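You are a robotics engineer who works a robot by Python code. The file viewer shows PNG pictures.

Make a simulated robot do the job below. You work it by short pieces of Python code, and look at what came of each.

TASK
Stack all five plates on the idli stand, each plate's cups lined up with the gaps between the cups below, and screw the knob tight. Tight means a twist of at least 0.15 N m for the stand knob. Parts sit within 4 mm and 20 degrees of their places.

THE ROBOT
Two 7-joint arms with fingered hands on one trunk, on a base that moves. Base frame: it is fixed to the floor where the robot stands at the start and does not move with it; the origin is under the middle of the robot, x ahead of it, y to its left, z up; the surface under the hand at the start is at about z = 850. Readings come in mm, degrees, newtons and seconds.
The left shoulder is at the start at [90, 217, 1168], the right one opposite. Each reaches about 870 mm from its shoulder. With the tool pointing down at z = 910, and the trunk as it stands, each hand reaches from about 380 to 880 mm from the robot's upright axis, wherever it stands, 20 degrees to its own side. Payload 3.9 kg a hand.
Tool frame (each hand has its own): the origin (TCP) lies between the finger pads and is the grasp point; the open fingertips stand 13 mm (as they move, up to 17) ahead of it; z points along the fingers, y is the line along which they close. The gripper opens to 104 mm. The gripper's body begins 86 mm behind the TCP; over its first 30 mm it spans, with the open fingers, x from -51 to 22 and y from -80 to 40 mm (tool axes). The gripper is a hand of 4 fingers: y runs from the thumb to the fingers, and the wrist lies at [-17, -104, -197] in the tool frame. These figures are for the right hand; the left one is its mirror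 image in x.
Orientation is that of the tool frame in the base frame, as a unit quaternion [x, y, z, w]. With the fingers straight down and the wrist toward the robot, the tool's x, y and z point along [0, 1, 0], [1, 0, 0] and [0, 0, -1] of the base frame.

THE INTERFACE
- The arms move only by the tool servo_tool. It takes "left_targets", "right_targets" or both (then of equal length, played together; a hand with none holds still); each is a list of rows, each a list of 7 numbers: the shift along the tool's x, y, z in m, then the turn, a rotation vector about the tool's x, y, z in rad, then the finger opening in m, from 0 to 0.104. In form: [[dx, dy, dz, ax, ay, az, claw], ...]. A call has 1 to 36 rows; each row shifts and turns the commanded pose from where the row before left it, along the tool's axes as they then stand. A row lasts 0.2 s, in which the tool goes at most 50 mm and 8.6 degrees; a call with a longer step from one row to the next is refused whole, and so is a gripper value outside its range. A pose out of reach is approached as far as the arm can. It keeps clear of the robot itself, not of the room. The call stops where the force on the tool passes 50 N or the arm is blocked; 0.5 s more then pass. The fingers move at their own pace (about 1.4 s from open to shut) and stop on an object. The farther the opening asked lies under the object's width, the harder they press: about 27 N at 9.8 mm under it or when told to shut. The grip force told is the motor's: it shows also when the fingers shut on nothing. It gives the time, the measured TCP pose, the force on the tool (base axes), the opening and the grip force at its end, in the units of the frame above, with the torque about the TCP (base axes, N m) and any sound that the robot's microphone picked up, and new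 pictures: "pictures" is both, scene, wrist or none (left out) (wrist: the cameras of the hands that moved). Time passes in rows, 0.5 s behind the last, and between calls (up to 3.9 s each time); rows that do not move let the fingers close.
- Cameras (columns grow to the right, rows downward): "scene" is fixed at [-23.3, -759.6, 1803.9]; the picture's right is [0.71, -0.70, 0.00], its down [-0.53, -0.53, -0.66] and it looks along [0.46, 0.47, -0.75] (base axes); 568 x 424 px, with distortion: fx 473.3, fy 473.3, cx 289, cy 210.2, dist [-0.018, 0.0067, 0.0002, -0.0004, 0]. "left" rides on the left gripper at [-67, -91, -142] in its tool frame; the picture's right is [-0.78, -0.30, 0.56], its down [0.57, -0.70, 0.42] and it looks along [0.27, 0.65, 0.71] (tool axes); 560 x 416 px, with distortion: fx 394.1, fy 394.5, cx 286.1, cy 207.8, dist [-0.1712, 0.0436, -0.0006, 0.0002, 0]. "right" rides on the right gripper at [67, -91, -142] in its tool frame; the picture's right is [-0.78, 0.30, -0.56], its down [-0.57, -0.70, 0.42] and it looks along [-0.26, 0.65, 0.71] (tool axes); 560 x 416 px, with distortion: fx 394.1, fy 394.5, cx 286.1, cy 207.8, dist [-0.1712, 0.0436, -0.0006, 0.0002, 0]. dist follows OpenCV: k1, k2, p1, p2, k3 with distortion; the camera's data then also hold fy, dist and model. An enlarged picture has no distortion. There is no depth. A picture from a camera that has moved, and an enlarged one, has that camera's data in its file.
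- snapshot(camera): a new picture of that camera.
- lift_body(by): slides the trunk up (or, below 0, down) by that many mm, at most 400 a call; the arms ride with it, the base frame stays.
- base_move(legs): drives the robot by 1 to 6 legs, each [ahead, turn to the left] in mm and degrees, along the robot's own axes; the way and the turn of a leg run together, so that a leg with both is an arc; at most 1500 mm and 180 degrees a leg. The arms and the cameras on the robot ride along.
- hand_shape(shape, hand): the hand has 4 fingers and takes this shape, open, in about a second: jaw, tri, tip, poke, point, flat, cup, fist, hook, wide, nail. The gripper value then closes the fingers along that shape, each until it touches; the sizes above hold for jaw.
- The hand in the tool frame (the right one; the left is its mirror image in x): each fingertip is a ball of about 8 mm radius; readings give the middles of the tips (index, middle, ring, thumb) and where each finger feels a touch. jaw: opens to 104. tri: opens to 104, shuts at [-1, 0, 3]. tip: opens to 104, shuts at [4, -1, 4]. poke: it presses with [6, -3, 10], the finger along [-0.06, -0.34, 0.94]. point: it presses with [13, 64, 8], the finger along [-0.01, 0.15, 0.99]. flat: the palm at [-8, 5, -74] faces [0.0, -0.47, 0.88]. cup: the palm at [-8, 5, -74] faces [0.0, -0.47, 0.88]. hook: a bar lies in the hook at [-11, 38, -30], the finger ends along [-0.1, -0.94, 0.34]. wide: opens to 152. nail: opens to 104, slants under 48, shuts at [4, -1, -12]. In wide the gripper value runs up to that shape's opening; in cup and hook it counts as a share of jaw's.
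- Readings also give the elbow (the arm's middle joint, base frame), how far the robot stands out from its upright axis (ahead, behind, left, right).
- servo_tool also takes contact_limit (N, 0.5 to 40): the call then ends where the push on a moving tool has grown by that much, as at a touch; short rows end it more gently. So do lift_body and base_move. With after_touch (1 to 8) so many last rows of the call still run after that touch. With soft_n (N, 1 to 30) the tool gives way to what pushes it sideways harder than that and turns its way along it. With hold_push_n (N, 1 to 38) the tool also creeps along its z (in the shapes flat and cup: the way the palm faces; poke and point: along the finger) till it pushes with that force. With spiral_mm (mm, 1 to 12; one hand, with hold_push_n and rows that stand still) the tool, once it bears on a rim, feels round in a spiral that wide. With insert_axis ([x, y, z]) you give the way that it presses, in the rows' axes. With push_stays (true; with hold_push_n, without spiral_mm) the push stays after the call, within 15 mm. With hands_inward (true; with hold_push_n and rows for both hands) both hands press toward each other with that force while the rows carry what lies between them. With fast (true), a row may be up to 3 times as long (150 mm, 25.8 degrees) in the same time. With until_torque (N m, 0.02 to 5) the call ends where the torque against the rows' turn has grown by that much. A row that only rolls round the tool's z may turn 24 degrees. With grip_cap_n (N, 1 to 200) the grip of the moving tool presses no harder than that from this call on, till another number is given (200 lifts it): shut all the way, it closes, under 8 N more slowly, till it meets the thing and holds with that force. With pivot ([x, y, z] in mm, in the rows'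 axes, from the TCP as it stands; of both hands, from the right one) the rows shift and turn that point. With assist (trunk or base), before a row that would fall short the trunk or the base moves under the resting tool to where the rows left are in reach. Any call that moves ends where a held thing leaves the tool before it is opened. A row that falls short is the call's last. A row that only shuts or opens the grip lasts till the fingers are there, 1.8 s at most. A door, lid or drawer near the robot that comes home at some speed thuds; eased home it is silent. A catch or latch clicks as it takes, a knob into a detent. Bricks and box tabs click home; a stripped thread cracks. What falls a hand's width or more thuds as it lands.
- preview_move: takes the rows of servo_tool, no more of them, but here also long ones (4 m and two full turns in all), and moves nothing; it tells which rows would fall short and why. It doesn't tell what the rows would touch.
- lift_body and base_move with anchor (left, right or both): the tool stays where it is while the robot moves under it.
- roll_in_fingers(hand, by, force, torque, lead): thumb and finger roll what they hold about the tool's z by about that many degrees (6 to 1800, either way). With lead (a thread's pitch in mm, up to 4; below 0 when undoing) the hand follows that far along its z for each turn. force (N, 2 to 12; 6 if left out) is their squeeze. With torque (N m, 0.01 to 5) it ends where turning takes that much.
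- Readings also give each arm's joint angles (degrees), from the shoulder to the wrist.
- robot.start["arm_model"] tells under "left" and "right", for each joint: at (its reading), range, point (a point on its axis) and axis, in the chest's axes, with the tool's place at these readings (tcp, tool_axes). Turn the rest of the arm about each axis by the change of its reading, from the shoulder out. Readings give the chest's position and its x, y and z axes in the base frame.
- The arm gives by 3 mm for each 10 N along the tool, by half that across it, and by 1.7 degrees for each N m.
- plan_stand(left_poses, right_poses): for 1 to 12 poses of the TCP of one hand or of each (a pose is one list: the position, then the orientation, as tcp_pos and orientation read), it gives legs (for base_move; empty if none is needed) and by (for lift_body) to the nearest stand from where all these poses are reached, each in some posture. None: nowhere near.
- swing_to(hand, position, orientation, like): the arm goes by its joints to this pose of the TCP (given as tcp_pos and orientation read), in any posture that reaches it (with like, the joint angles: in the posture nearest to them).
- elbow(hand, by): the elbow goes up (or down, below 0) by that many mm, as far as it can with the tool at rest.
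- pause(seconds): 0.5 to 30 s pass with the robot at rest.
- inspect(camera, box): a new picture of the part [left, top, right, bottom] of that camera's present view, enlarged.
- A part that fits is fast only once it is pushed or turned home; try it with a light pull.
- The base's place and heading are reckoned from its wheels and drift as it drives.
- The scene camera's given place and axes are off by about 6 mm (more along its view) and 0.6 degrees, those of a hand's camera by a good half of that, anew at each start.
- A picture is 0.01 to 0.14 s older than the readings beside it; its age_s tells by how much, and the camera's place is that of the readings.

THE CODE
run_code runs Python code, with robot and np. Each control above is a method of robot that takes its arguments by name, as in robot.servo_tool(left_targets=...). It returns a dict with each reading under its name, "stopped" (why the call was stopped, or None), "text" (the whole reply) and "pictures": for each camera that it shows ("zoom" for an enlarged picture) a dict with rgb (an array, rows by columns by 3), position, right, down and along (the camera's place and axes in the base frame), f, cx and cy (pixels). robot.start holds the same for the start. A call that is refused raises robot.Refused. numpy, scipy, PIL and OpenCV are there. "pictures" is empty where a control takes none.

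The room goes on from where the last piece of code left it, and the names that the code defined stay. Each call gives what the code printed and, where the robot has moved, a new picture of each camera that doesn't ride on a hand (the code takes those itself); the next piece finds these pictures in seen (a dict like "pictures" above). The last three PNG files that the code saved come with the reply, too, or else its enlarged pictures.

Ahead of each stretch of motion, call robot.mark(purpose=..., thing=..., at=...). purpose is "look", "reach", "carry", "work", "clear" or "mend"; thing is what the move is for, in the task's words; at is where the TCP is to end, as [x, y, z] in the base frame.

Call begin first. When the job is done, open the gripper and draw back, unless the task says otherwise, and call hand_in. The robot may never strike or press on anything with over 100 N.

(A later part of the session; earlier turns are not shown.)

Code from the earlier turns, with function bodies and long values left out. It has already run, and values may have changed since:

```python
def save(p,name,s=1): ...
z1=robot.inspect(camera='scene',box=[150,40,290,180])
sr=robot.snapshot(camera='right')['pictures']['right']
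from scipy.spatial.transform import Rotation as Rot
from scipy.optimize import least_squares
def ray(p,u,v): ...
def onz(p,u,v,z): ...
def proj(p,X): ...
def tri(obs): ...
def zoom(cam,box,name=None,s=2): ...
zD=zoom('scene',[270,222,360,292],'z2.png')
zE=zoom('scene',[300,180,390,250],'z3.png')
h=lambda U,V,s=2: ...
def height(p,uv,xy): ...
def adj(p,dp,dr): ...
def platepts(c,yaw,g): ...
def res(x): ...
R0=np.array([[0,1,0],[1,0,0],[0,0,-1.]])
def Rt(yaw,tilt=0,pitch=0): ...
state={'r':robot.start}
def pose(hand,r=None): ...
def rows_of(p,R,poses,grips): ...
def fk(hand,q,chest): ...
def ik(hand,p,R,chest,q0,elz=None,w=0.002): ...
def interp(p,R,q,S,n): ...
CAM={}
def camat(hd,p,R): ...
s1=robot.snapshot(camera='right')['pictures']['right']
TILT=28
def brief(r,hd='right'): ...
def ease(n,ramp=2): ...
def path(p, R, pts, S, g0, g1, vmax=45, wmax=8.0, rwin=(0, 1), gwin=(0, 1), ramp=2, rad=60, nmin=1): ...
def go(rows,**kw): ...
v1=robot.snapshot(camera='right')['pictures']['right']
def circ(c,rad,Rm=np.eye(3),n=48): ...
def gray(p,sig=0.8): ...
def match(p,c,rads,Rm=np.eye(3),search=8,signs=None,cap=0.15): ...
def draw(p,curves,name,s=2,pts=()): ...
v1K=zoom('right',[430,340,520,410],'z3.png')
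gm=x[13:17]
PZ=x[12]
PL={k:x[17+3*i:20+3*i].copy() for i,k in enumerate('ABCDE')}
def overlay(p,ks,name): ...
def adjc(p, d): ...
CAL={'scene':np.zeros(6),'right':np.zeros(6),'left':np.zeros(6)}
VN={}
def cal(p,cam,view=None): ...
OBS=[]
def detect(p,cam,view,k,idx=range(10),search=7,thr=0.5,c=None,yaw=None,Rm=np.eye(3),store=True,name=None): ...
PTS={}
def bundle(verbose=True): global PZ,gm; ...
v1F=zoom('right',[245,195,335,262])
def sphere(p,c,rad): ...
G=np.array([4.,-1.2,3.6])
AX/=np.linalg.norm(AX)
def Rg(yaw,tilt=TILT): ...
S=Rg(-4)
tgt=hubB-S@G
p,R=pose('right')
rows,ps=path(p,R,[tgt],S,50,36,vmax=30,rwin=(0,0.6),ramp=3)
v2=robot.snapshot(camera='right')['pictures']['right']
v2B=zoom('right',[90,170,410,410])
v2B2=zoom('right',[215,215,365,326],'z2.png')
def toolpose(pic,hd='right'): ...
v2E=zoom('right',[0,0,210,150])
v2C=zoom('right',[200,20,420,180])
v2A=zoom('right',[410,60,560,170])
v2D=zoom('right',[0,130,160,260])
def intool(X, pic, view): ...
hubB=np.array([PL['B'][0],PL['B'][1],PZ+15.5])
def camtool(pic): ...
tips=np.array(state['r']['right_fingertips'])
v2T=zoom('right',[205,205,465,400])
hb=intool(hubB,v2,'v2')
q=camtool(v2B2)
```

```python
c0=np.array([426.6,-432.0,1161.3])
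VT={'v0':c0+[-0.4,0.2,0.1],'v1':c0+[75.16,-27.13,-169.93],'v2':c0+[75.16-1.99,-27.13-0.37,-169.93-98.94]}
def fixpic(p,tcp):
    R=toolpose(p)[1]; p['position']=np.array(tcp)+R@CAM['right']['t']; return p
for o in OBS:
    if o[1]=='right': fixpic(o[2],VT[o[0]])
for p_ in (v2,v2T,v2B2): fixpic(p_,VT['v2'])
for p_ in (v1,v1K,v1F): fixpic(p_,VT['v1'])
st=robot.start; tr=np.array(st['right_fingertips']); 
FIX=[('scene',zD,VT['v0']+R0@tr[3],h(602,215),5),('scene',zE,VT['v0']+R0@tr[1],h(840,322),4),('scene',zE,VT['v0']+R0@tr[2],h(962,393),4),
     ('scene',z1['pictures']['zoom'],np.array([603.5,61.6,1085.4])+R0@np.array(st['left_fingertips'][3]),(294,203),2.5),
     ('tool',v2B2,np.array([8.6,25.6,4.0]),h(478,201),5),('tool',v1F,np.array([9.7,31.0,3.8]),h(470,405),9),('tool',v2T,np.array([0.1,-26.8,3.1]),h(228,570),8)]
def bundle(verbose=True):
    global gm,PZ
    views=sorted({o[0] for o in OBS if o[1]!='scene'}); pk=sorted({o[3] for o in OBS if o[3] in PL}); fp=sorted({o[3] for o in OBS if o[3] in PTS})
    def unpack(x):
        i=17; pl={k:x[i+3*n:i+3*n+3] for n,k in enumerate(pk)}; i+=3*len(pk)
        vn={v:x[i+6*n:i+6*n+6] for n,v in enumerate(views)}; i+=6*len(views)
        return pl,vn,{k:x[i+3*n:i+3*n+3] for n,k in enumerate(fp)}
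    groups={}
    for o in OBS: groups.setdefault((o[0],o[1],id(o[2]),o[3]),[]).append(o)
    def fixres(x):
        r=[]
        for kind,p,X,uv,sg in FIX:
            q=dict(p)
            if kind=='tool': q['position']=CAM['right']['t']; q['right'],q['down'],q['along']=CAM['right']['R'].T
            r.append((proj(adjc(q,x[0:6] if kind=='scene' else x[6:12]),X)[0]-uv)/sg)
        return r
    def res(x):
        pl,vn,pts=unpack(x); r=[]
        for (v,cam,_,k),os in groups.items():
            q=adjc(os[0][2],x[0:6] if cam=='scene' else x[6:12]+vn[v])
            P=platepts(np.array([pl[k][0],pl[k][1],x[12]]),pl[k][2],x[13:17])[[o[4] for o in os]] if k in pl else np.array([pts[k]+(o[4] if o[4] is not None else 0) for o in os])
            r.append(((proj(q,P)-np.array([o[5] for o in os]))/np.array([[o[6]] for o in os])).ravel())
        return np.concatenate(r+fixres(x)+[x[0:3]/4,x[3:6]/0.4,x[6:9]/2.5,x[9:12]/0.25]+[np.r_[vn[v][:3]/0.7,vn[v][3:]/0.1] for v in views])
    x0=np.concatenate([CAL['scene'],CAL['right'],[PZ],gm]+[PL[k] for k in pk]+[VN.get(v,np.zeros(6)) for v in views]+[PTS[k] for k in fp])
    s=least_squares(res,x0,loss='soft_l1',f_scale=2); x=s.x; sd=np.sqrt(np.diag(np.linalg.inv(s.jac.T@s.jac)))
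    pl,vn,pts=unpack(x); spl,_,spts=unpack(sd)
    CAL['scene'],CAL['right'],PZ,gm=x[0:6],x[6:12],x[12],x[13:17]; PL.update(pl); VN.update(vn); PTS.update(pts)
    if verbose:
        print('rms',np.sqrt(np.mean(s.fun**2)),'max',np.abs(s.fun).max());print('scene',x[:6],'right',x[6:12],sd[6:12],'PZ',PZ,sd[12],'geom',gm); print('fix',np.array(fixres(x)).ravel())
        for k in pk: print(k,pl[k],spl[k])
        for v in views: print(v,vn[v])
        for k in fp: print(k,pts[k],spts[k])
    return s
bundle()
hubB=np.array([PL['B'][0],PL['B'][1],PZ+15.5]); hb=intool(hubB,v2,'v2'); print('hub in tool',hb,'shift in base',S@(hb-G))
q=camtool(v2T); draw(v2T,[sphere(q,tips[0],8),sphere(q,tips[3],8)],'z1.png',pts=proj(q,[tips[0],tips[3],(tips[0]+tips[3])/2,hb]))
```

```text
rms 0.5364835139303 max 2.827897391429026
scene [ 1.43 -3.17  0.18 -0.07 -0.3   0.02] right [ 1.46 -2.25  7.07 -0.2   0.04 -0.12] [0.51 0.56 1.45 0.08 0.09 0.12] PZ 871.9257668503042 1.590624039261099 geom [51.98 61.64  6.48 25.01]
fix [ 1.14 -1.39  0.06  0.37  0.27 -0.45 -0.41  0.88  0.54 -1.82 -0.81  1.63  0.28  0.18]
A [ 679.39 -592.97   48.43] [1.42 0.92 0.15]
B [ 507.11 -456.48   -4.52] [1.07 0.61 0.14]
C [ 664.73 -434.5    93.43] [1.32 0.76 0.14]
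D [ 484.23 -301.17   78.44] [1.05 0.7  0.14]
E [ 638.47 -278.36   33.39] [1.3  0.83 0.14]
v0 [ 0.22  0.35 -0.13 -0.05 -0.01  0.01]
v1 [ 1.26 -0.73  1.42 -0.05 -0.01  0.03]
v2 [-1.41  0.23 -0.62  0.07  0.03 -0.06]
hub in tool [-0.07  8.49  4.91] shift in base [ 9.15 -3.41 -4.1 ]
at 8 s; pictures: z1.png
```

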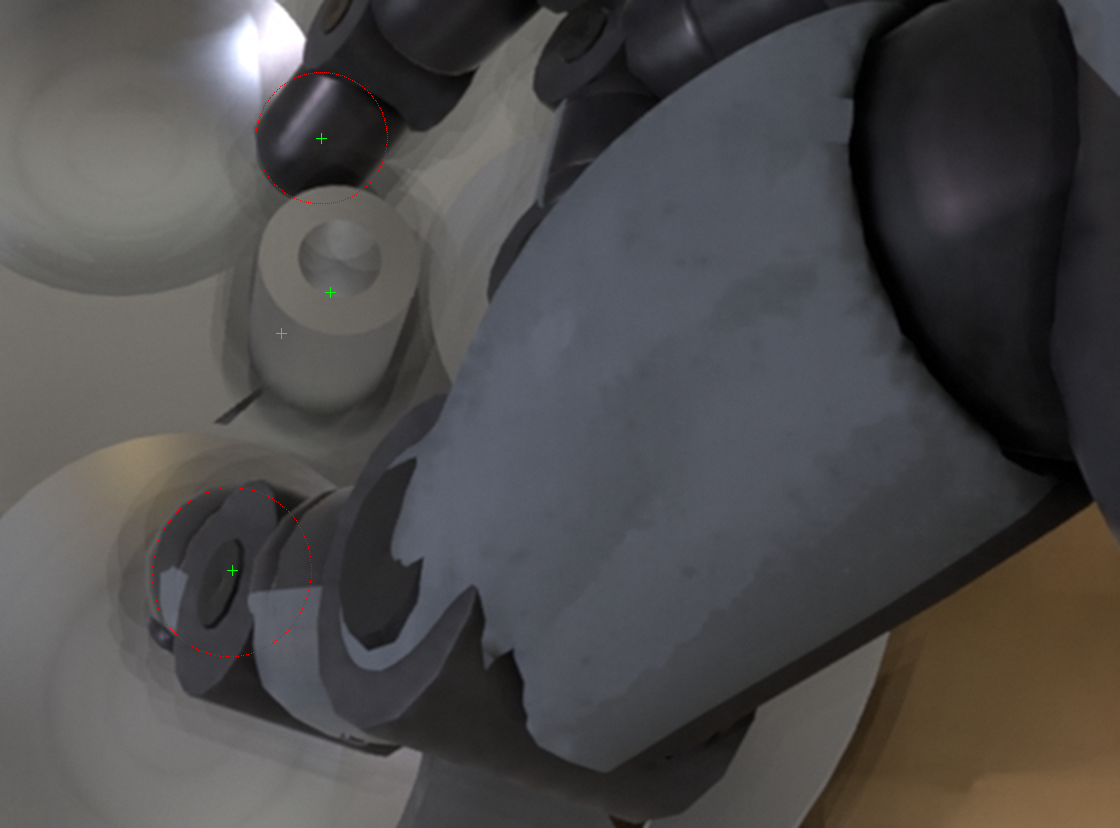

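```python
CMD=[VT['v2'].copy(),S.copy()]
def run(poses,grips,**kw):
    rows=rows_of(CMD[0],CMD[1],poses,grips); r=go(rows,**kw)
    if r['stopped'] is None: CMD[0],CMD[1]=np.array(poses[-1][0],float),poses[-1][1]
    else: CMD[0],CMD[1]=pose('right')
    print('   cmd',CMD[0],'read-cmd',pose('right')[0]-CMD[0]); return r
d=np.array([8.3,-3.6,-3.0])
r=run([(CMD[0]+d*0.6,S),(CMD[0]+d,S),(CMD[0]+d,S),(CMD[0]+d,S)],[32,28,0,0],grip_cap_n=15); print(r['text'])
v3=robot.snapshot(camera='right')['pictures']['right']; save(v3,'r.png',2); v3T=zoom('right',[205,205,465,400],'z1.png')
```

```text
t 10.5 stop stopped in row 4 (right hand): the held thing left the tool; the commanded pose is now the measured one tcp [ 506.9 -462.5  888.8] G [ 505.77 -457.24  887.57] F [0.0, 0.4, 0.7] M [-0.01, -0.01, 0.0] w 0.5 gf 1.7 elbow [115.9, -386.6, 1108.8] q [3.6, 32.3, 17.8, 78.6, 61.9, -69.8, -12.1] chest z 1345.8
   tips [[6.7, 6.1, 3.7], [-10.3, -3.5, -45.8], [-29.7, -6.6, -53.3], [-0.1, -9.4, 3.8]] {'right_mean force': [-0.08, 0.11, -0.09], "right joints allow a turn about the tool's z of": [140.0, -40.0], 'stopped in row 4 (right hand)': 'the held thing left the tool; the commanded pose is now the measured one'}
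   cmd [ 506.9 -462.5  888.8] read-cmd [0. 0. 0.]
time: 10.5
left_tcp_pos: [603.9, 61.1, 1284.7]
left_orientation: [0.707, 0.707, 0.0, 0.0]
left_force: [0.2, -0.7, -0.1]
left_mean force: [0.21, 0.73, -0.05]
left_moment: [0.0, -0.03, 0.0]
left_grip_width: 103.7
left_grasp_force: 0.0
left_shape: jaw
left_fingertips: [[-11.6, 59.2, 3.1], [10.7, 60.4, 3.5], [35.4, 59.1, 0.0], [-0.3, -60.5, 1.2]]
left_joint angles: [93.9, 58.4, -68.3, 91.7, -105.5, 78.7, -124.6]
left_elbow: [323.1, 372.7, 1444.4]
right_tcp_pos: [506.9, -462.5, 888.8]
right_orientation: [0.709, 0.662, 0.132, -0.202]
right_force: [0.0, 0.4, 0.7]
right_mean force: [-0.08, 0.11, -0.09]
right_moment: [-0.01, -0.01, 0.0]
right_grip_width: 0.5
right_grasp_force: 1.7
right_shape: tip
right_fingertips: [[6.7, 6.1, 3.7], [-10.3, -3.5, -45.8], [-29.7, -6.6, -53.3], [-0.1, -9.4, 3.8]]
right_joint angles: [3.6, 32.3, 17.8, 78.6, 61.9, -69.8, -12.1]
right_elbow: [115.9, -386.6, 1108.8]
right joints allow a turn about the tool's z of: [140.0, -40.0]
trunk travel left (down, up): [-800.0, 140.0]
robot x, y, heading: [-2.2, -0.1, 0.2]
stands out: [681.0, 235.0, 437.0, 620.0]
chest position: [1.1, -0.1, 1345.8]
chest axes: [[1.0, 0.0, -0.0002], [0.0, 1.0, 0.0001], [0.0002, -0.0001, 1.0]]
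stopped in row 4 (right hand): the held thing left the tool; the commanded pose is now the measured one
at 11 s; pictures: scene, r.png, z1.png
```

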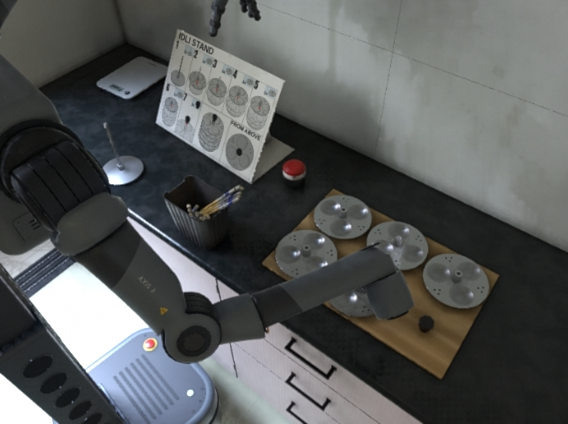

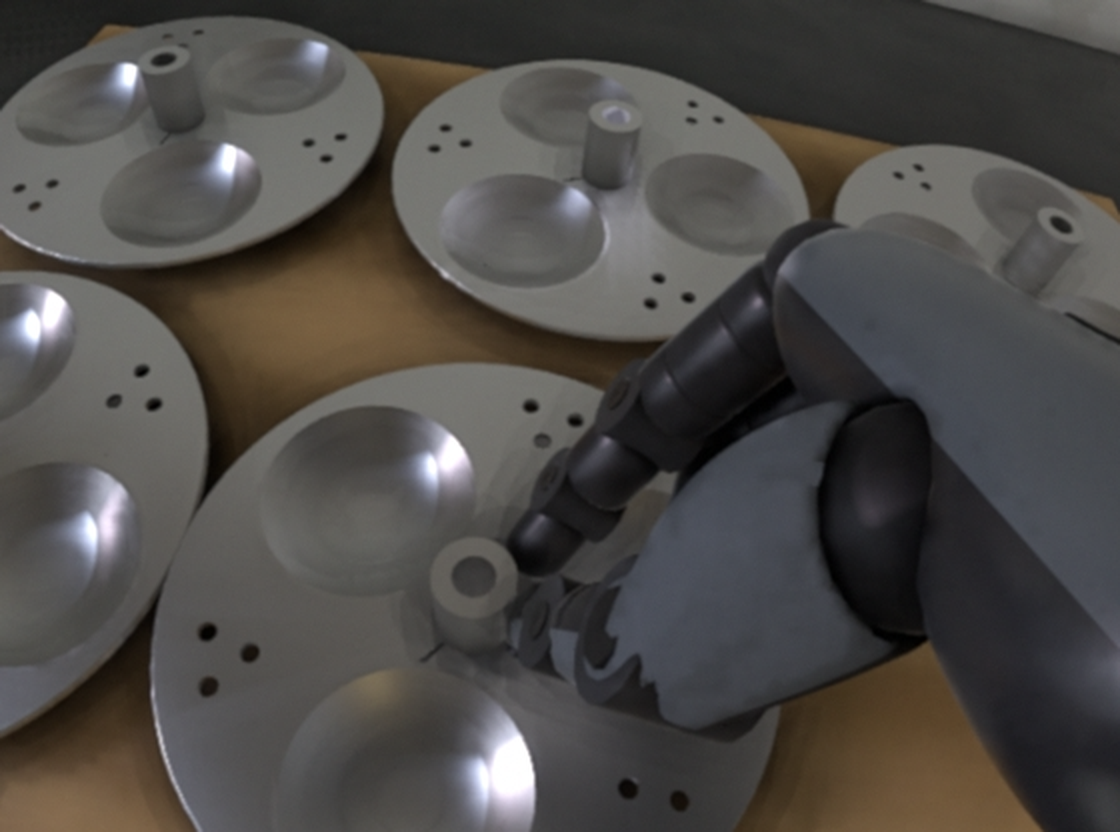

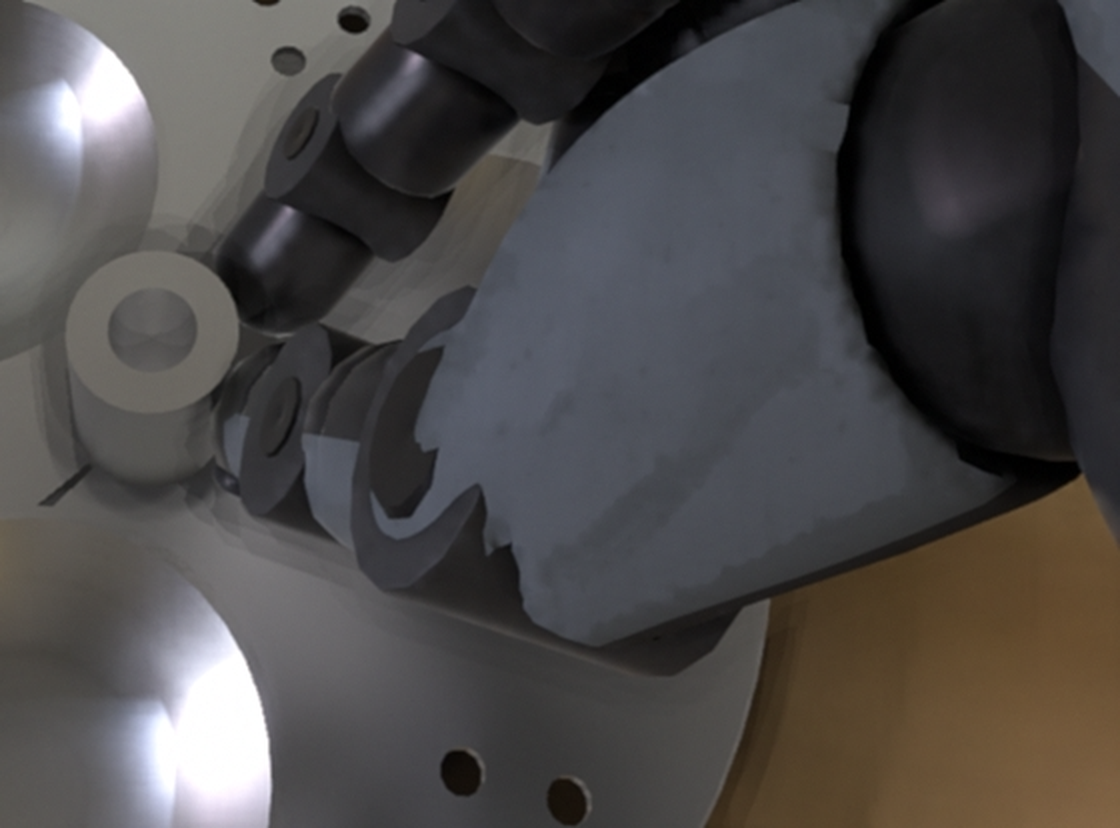

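```python
print(toolpose(v3)[0],CMD[0])
VT['v3']=(toolpose(v3)[0]+CMD[0]+VT['v2']+d)/3
v3E=zoom('right',[0,0,210,150]); v3C=zoom('right',[190,20,410,180]); v3A=zoom('right',[410,60,560,170]); v3D=zoom('right',[0,130,160,260]); v3B=zoom('right',[70,175,390,415])
for p_ in (v3,v3T,v3E,v3C,v3A,v3D,v3B): fixpic(p_,VT['v3'])
detect(v3E,'right','v3','E',search=9,thr=0.85); detect(v3C,'right','v3','C',search=9,thr=0.85); detect(v3A,'right','v3','A',idx=range(4),search=9,thr=0.85)
bundle(False); print(VN['v3'])
PL['B2']=PL['B']+[-2.5,14,0]; PL['D2']=PL['D'].copy()
detect(v3B,'right','v3','B2',search=14,thr=0.8,name='z1.png'); detect(v3D,'right','v3','D2',idx=[7,8,9],search=12,thr=0.85)
bundle()
for k in('B','B2'): print(k,intool(np.array([PL[k][0],PL[k][1],PZ+15.5]),v3,'v3'))
v3F=zoom('right',[205,240,325,330],'z2.png')
q=camtool(v3F); tp=np.array(state['r']['right_fingertips']); draw(v3F,[sphere(q,tp[0],8),sphere(q,tp[3],8)],'z2.png')
```

```text
[ 507.83 -462.98  890.64] [ 506.9 -462.5  888.8]
E 0 s0.99 [ 0.9 -2.9]; E 1 s0.81 [ 1.4 -4. ]; E 2 s0.97 [ 0.5 -3.2]; E 3 s0.99 [ 0.5 -3.3]; E 4 s1.00 [ 1.5 -3.6]; E 5 s1.00 [ 1.7 -3.9]; E 6 s1.00 [ 1.7 -3.8]; E 7 s1.00 [ 0.7 -3.4]; E 8 s1.00 [ 0.6 -3.3]; E 9 s1.00 [ 0.7 -3.4]; 
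C 0 s0.88 [-0.  -4.2]; C 1 s1.00 [ 0.6 -3.8]; C 2 s1.00 [ 0.8 -3.9]; C 3 s1.00 [ 0.7 -3.8]; C 4 s1.00 [ 0.2 -4.5]; C 5 s1.00 [ 0.2 -4.7]; C 6 s1.00 [ 0.2 -4.6]; C 7 s1.00 [ 0.1 -3.8]; C 8 s1.00 [-0.1 -3.4]; C 9 s1.00 [-0.1 -3.6]; 
A 0 s0.93 [-1.9 -6.3]; A 1 s1.00 [-0.6 -5.2]; A 2 s1.00 [-0.6 -5. ]; A 3 s1.00 [-0.5 -4.9]; 
[-0.12  0.72 -0.38 -0.06  0.01  0.02]
B2 0 s0.58 [12.9  8.8]; B2 1 s0.98 [-6.7 12.8]; B2 2 s1.00 [-8.7 12.5]; B2 3 s1.00 [-7.5 11.7]; B2 4 s0.03 [-6.2 11.1]; B2 5 s1.00 [-1.4 -9.4]; B2 6 s0.02 [1.  5.9]; B2 7 s1.00 [11. 19.]; B2 8 s1.00 [12.  16.6]; B2 9 s0.83 [14.  19.8]; 
D2 7 s1.00 [-26.1  -5.3]; D2 8 s0.99 [-25.4  -5.5]; D2 9 s0.99 [-25.9  -5.7]; 
rms 4.477520278599377 max 90.17282920169373
scene [ 1.49 -3.31  0.03 -0.07 -0.3   0.01] right [ 1.4  -2.19  7.2  -0.21  0.04 -0.12] [0.49 0.54 1.43 0.06 0.09 0.11] PZ 871.5785080808416 1.4695955559906464 geom [52.01 61.66  6.48 25.01]
fix [ 1.05 -1.33 -0.06  0.46  0.15 -0.36 -0.44  0.9   0.59 -1.97 -0.76  1.48  0.29  0.14]
A [ 679.94 -593.     48.43] [1.31 0.84 0.14]
B [ 507.5  -456.45   -4.5 ] [1.01 0.56 0.14]
B2 [ 499.04 -444.83   -1.39] [1.01 0.57 0.16]
C [ 665.22 -434.44   93.44] [1.21 0.7  0.13]
D [ 484.58 -301.07   78.45] [1.   0.64 0.13]
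D2 [ 483.96 -296.43   78.69] [1.06 0.74 0.46]
E [ 638.9  -278.21   33.4 ] [1.2  0.76 0.14]
v0 [ 0.19  0.16 -0.03 -0.03 -0.01  0.01]
v1 [ 1.34 -0.91  1.64 -0.03 -0.02  0.02]
v2 [-1.3   0.02 -0.37  0.09  0.02 -0.07]
v3 [-0.12  0.69 -0.4  -0.07  0.01  0.02]
B [4.84 0.84 5.08]
B2 [14.37 -8.05 11.13]
at 11 s; pictures: z1.png, z2.png
```

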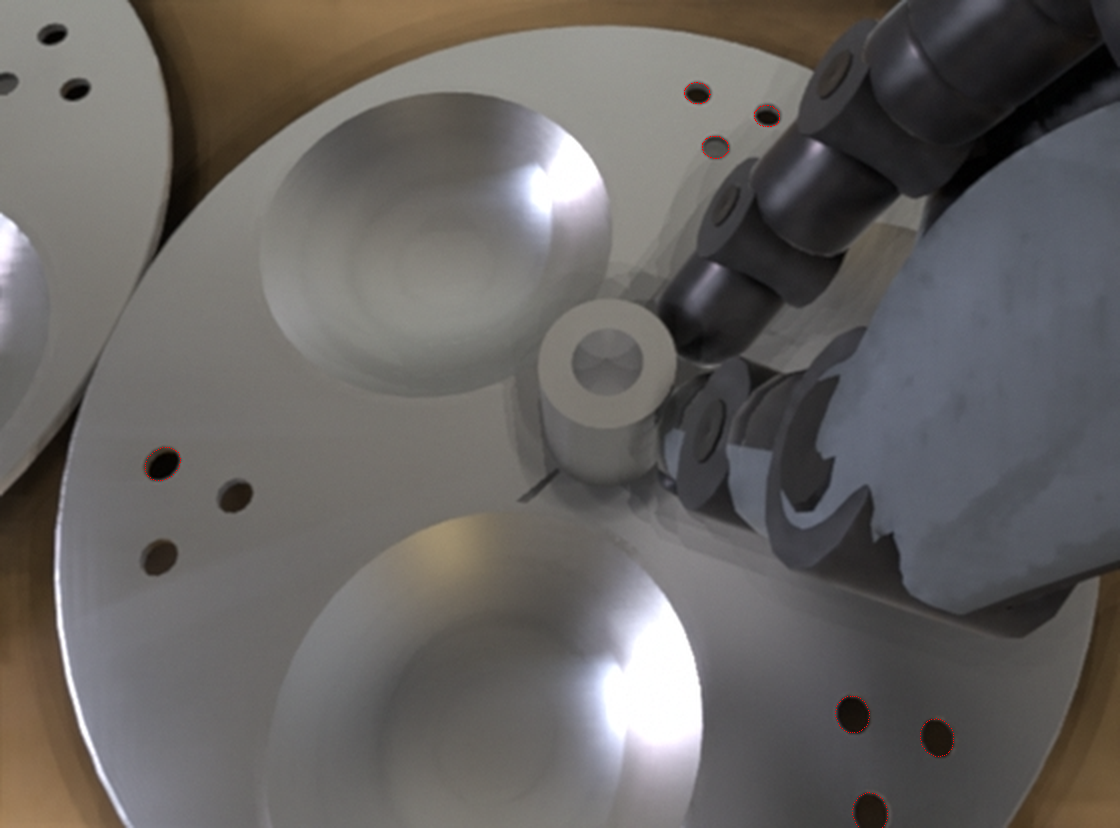

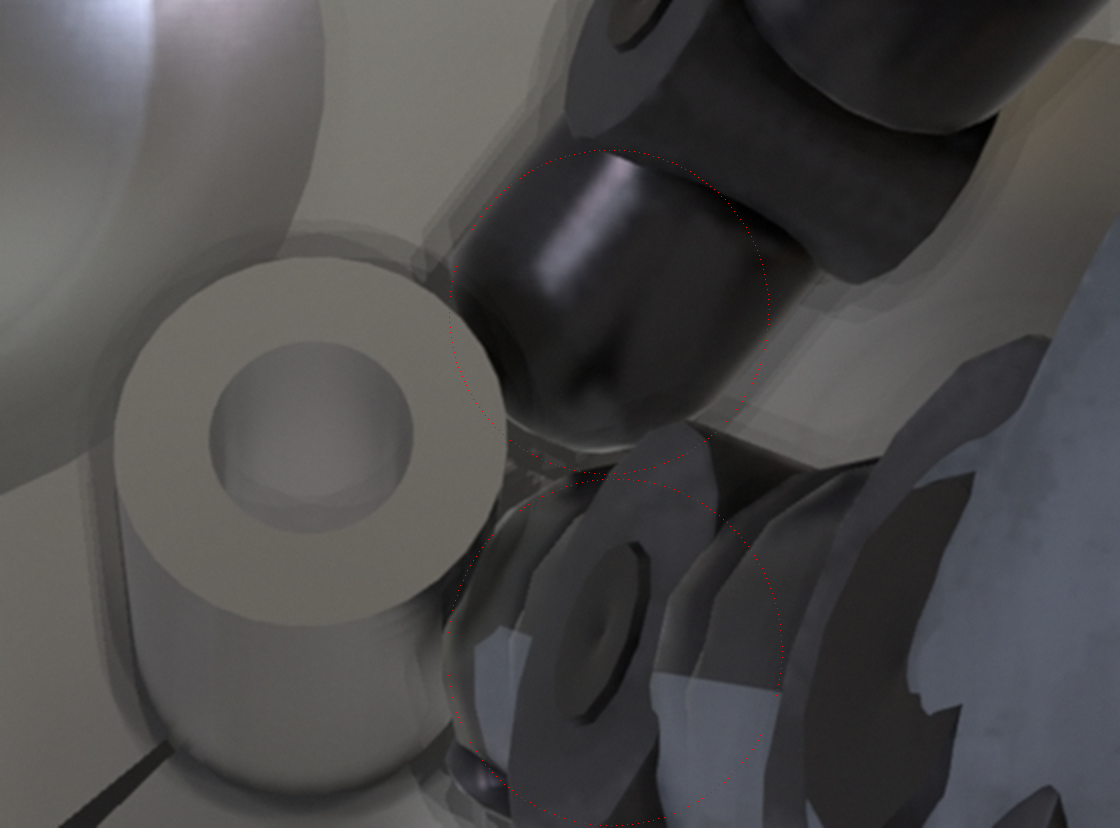

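```python
OBS[:]=[o for o in OBS if not(o[3]=='B2' and o[4]==5)]
detect(v3B,'right','v3','B2',idx=[0,4,5,6],search=5,thr=0.7); bundle(False); print(PL['B2'],PL['D2'],CAL)
TILT=24
robot.mark(purpose='mend',thing='first plate',at=[499,-445,920])
S=Rt(-2,TILT); tgt=np.array([PL['B2'][0],PL['B2'][1],PZ+15.5+34])-S@np.array([-1.5,0,3.5])
rows,ps=path(CMD[0],CMD[1],[CMD[0]+[0,-1,26],tgt],S,0,0,vmax=20,rad=10,rwin=(0.3,1),ramp=1)
r=run(ps,[0,0]+[20]*(len(ps)-2))
r=robot.hand_shape(shape='tri',hand='right'); state['r']=r; brief(r)
v4=robot.snapshot(camera='right')['pictures']['right']; save(v4,'r.png',2)
```

```text
B2 0 s0.99 [ 0.2 -0.1]; B2 4 s0.99 [0.1 1.9]; B2 5 s0.99 [0.2 1.5]; B2 6 s1.00 [-0.  2.]; 
[ 498.85 -444.87   -1.17] [ 483.97 -296.39   78.68] {'scene': array([ 1.47, -3.35, -0.01, -0.07, -0.3 ,  0.01]), 'right': array([ 1.4 , -2.21,  7.19, -0.22,  0.04, -0.12]), 'left': array([0., 0., 0., 0., 0., 0.])}
t 11.8 stop None tcp [ 498.9 -445.6  925.4] G [ 497.89 -440.44  923.74] F [-0.1, 1.1, -0.5] M [-0.04, -0.02, 0.02] w 16.3 gf 0.0 elbow [79.3, -371.6, 1097.7] q [-3.9, 29.5, 19.5, 94.0, 59.1, -67.8, -9.2] chest z 1345.8
   tips [[8.9, 16.7, 4.0], [-10.3, -3.5, -45.8], [-29.7, -6.6, -53.3], [0.1, -18.0, 3.2]] {"right joints allow a turn about the tool's z of": [170.0, -80.0]}
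   cmd [ 498.85 -444.92  924.87] read-cmd [ 0.05 -0.68  0.53]
t 12.7 stop None tcp [ 499.1 -445.8  925.6] G [ 498.09 -440.64  923.95] F [0.4, -0.7, 0.6] M [0.0, -0.04, 0.0] w 92.6 gf 0.0 elbow [76.8, -374.7, 1098.6] q [-3.8, 29.6, 19.5, 93.9, 59.2, -67.9, -9.3] chest z 1345.8
   tips [[11.6, 57.8, 2.5], [-11.1, 56.1, 3.9], [-29.7, -6.6, -53.3], [-0.3, -59.3, 0.9]] {}
at 13 s; pictures: scene, r.png
```

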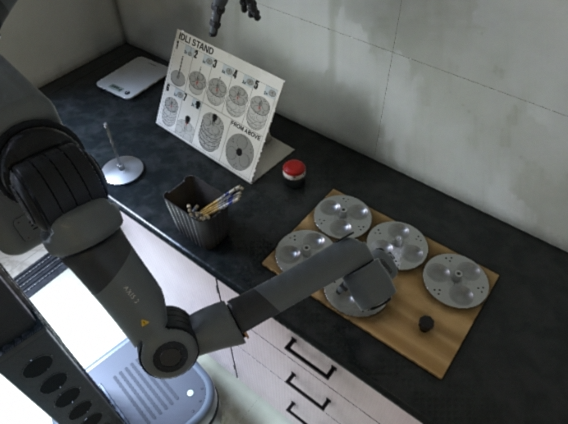

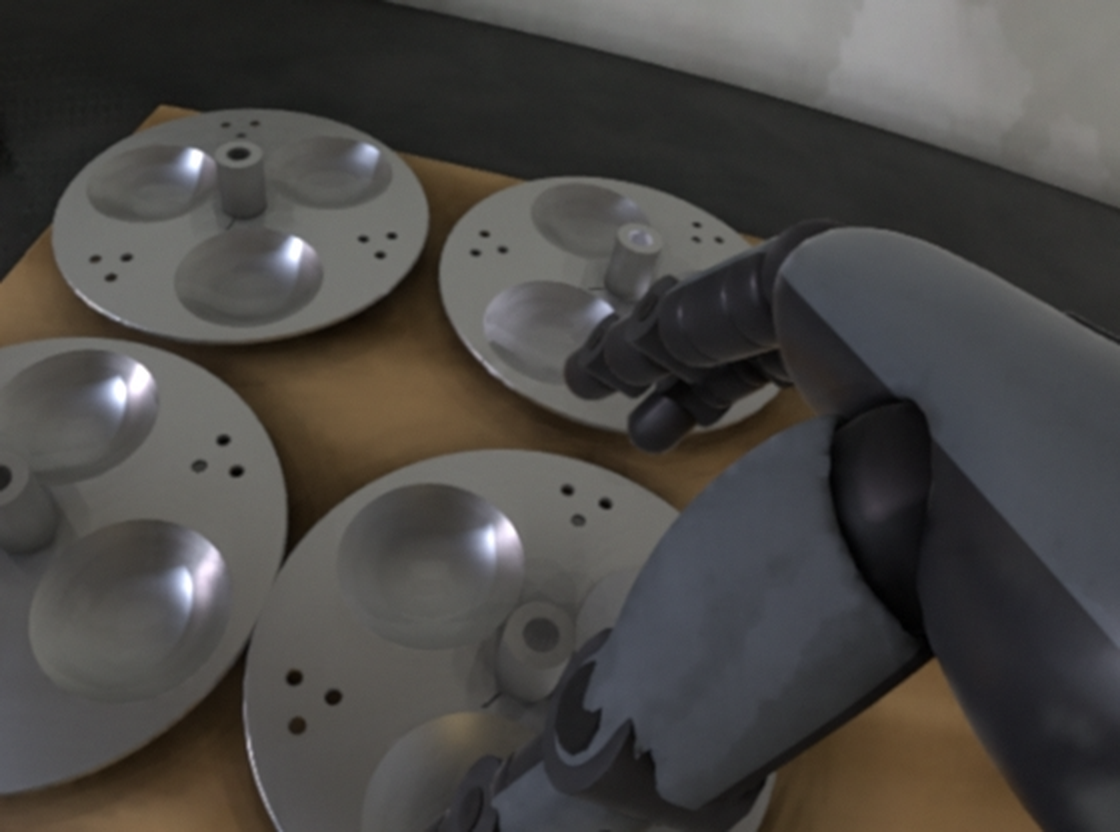

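```python
G=np.array([-0.9,0.7,4.1])
def addview(name,ks,skip={},search=8,thr=0.9,show=None):
    full=robot.snapshot(camera='right')['pictures']['right']
    VT[name]=(toolpose(full)[0]+pose('right')[0]+CMD[0])/3; fixpic(full,VT[name]); zs={}
    for k in ks:
        P=platepts(np.array([PL[k][0],PL[k][1],PZ]),PL[k][2],gm); uv=proj(cal(full,'right'),P)
        lo=np.clip(uv.min(0)-14,0,[560,416]); hi=np.clip(uv.max(0)+14,0,[560,416])
        if (hi-lo).min()<25: continue
        z=fixpic(zoom('right',[*lo,*hi]),VT[name]); zs[k]=z
        o=detect(z,'right',name,k,idx=[j for j in range(10) if j not in skip.get(k,[])],search=search,thr=thr,store=False,name=('z1.png' if k==show else None))
        if len(o)>=2:
            dd=np.array([x[5]-proj(cal(z,'right'),P[x[4]])[0] for x in o]); med=np.median(dd,0)
            OBS.extend([x for x,e in zip(o,dd) if np.linalg.norm(e-med)<3])
    return full,zs
addview('v4',['E','C','B2','D2'],skip={'B2':[7,8,9]}); s=bundle(False); print(CAL['right'],PZ,PL['B2'],VN['v4'],np.abs(s.fun).max())
hub=np.array([PL['B2'][0],PL['B2'][1],PZ+15.5]); print('hub in tool now',intool(hub,fixpic(v4,VT['v4']),'v4'))
hb=intool(hub,v4,'v4'); dlt=CMD[1]@(hb-G); print('delta',dlt)
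robot.mark(purpose='reach',thing='first plate',at=[float(v) for v in CMD[0]+dlt])
ps=[(CMD[0]+dlt*t,CMD[1]) for t in (0.1,0.3,0.55,0.8,0.95,1)]
r=run(ps,[78,64,52,44,38,36])
v5=robot.snapshot(camera='right')['pictures']['right']; v5T=zoom('right',[205,205,465,400])
f5,z5=addview('v5',['E','C','B2','D2']); s=bundle(False); hub=np.array([PL['B2'][0],PL['B2'][1],PZ+15.5]); hb=intool(hub,f5,'v5'); print('hub in tool',hb,'G',G)
tp=np.array(state['r']['right_fingertips']); q=camtool(v5T); draw(v5T,[sphere(q,tp[i],8) for i in (0,1,3)],'z1.png',pts=proj(q,[G,hb]))
```

```text
E 0 s0.99 [0.9 2.1]; E 1 s0.97 [0.3 1.9]; E 2 s0.99 [0.2 1.8]; E 3 s0.99 [0.2 1.8]; E 4 s1.00 [0.5 1.6]; E 5 s1.00 [0.6 1.2]; E 6 s1.00 [0.5 1.3]; E 7 s1.00 [0.  2.1]; E 8 s1.00 [-0.1  2.2]; E 9 s1.00 [-0.1  2.1]; 
C 0 s0.87 [-0.6  2.7]; C 1 s1.00 [-0.1  2.5]; C 2 s1.00 [0.  2.5]; C 3 s1.00 [0.1 2.6]; C 4 s0.54 [ 4.6 -2.2]; C 5 s0.35 [-7.3 -4.3]; C 6 s0.48 [20.6  5.4]; C 7 s1.00 [-0.6  2.8]; C 8 s1.00 [-0.6  3.1]; C 9 s1.00 [-0.7  3.1]; 
B2 0 s0.74 [-1.8  0.9]; B2 1 s0.99 [-1.8  1.2]; B2 2 s1.00 [-2.   1.4]; B2 3 s1.00 [-2.   1.4]; B2 4 s1.00 [-1.9  2.9]; B2 5 s1.00 [-1.7  2.6]; B2 6 s1.00 [-1.9  2.7]; 
D2 0 s0.76 [-0.2  0.6]; D2 7 s1.00 [0.1 1.1]; D2 8 s1.00 [0.4 1.4]; D2 9 s1.00 [-0.   1.4]; 
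[ 1.39 -2.24  7.27 -0.21  0.05 -0.14] 871.2980411858699 [ 498.83 -444.75   -1.07] [ 0.24 -0.39 -0.21  0.01 -0.01 -0.07] 2.9060288973747195
hub in tool now [-15.67   0.26  35.98]
delta [ -0.46  -0.52 -35.13]
t 20.3 stop None tcp [ 499.7 -445.1  890.2] G [ 500.42 -444.28  886.09] F [-1.3, -0.5, -0.9] M [0.0, -0.03, 0.03] w 38.7 gf 5.1 elbow [83.7, -367.0, 1096.6] q [-2.8, 28.5, 18.2, 88.2, 59.6, -64.4, -13.6] chest z 1345.8
   tips [[9.3, 25.4, 3.8], [-11.2, 25.2, 2.6], [-29.7, -6.6, -53.3], [-0.3, -28.2, 2.4]] {"right joints allow a turn about the tool's z of": [160.0, -70.0]}
   cmd [ 498.39 -445.44  889.74] read-cmd [1.31 0.34 0.46]
E 0 s1.00 [ 1.  -3.3]; E 1 s0.49 [0.7 0.8]; E 2 s0.72 [ 0.4 -3.4]; E 3 s0.93 [ 0.5 -3.2]; E 4 s1.00 [ 1.1 -3.4]; E 5 s1.00 [ 1.2 -3.7]; E 6 s1.00 [ 1.2 -3.7]; E 7 s1.00 [ 0.6 -3.1]; E 8 s1.00 [ 0.6 -3.1]; E 9 s1.00 [ 0.5 -3.2]; 
C 0 s0.88 [ 0.5 -4.2]; C 1 s1.00 [ 0.9 -4.2]; C 2 s1.00 [ 1.  -4.4]; C 3 s1.00 [ 1.  -4.3]; C 4 s0.04 [7.5 6.2]; C 5 s0.27 [ -1.1 -10.9]; C 6 s0.06 [ 8.5 -2.4]; C 7 s1.00 [ 1.1 -3.9]; C 8 s1.00 [ 1.  -3.9]; C 9 s1.00 [ 1.1 -3.7]; 
B2 0 s0.86 [-0.8 -3.4]; B2 1 s0.39 [-9.5 -2.3]; B2 2 s0.54 [-3.7 -3.5]; B2 3 s0.38 [5.1 6.6]; B2 4 s0.99 [-0.9 -2.6]; B2 5 s0.99 [-0.2 -3. ]; B2 6 s1.00 [-0.7 -3.1]; B2 7 s0.25 [18.6 12.2]; B2 8 s0.30 [ 1.  -6.7]; 
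D2 7 s1.00 [ 0.9 -3. ]; D2 8 s1.00 [ 1.  -2.6]; D2 9 s1.00 [ 0.7 -2.6]; 
hub in tool [-0.36  0.01  3.82] G [-0.9  0.7  4.1]
at 20 s; pictures: scene, z1.png
```

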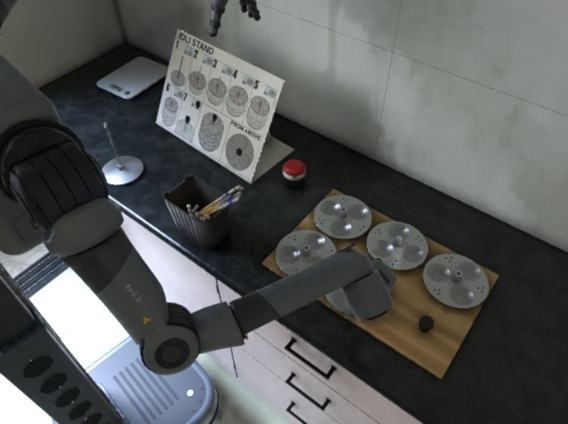

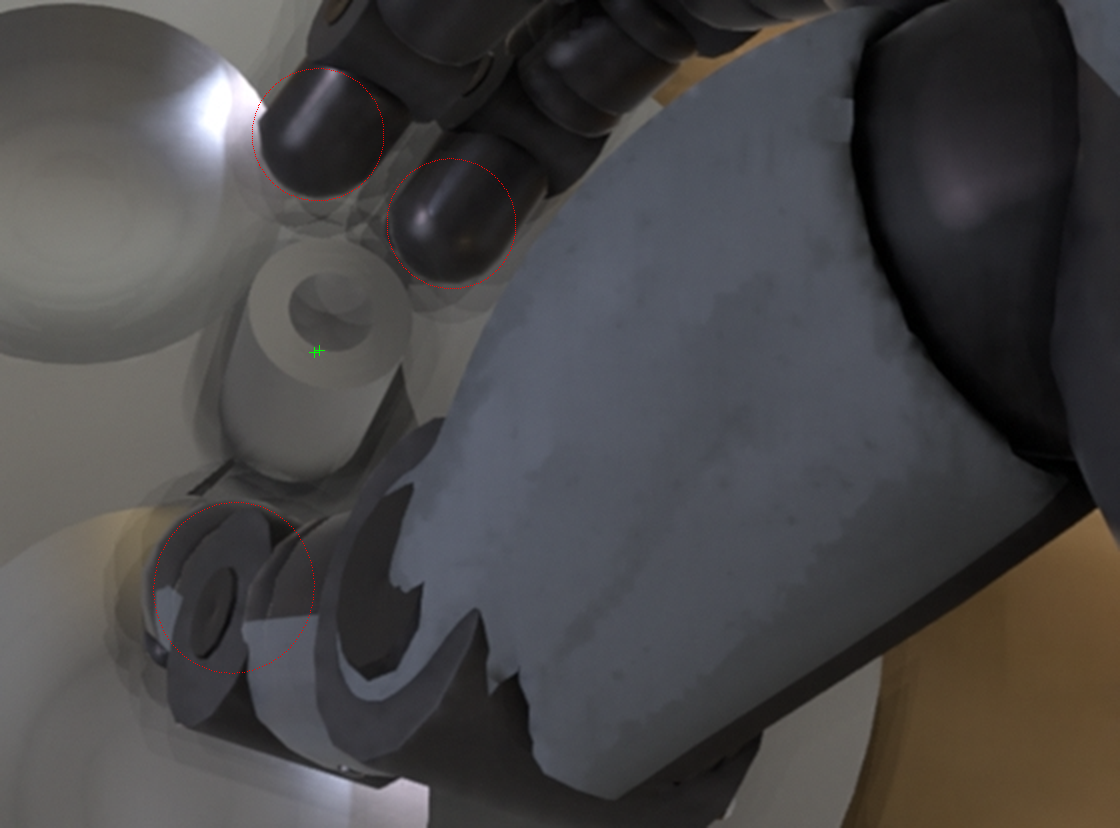

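```python
r=run([(CMD[0],CMD[1])]*2,[0,0],grip_cap_n=10)
v6=robot.snapshot(camera='right')['pictures']['right']; save(v6,'r.png',2); v6T=zoom('right',[205,205,465,400],'z1.png')
print([l for l in r['text'].split('\n') if l.startswith('right')])
```

```text
t 22.4 stop None tcp [ 499.9 -445.2  890.2] G [ 500.62 -444.38  886.09] F [0.1, -0.5, 0.3] M [0.01, -0.03, -0.01] w 11.0 gf 9.9 elbow [83.7, -367.0, 1096.6] q [-2.8, 28.4, 18.2, 88.2, 59.6, -64.3, -13.6] chest z 1345.8
   tips [[8.0, 12.4, 4.3], [-11.0, 10.8, 3.7], [-30.4, -6.3, -59.9], [0.5, -15.8, 2.0]] {'right_mean force': [-0.13, -0.01, 0.04], 'right_touch': [[3.9, 7.1, 2.0], [-6.8, 6.8, 9.5], None, [-0.1, -9.2, 2.4]], "right joints allow a turn about the tool's z of": [160.0, -70.0]}
   cmd [ 498.39 -445.44  889.74] read-cmd [1.51 0.24 0.46]
['right_tcp_pos: [499.9, -445.2, 890.2]', 'right_orientation: [0.705, 0.678, 0.149, -0.145]', 'right_force: [0.1, -0.5, 0.3]', 'right_mean force: [-0.13, -0.01, 0.04]', 'right_moment: [0.01, -0.03, -0.01]', 'right_grip_width: 11.0', 'right_grasp_force: 9.9', 'right_shape: tri', 'right_fingertips: [[8.0, 12.4, 4.3], [-11.0, 10.8, 3.7], [-30.4, -6.3, -59.9], [0.5, -15.8, 2.0]]', 'right_touch: [[3.9, 7.1, 2.0], [-6.8, 6.8, 9.5], -, [-0.1, -9.2, 2.4]]', 'right_joint angles: [-2.8, 28.4, 18.2, 88.2, 59.6, -64.3, -13.6]', 'right_elbow: [83.7, -367.0, 1096.6]', "right joints allow a turn about the tool's z of: [160.0, -70.0]"]
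at 22 s; pictures: scene, r.png, z1.png
```

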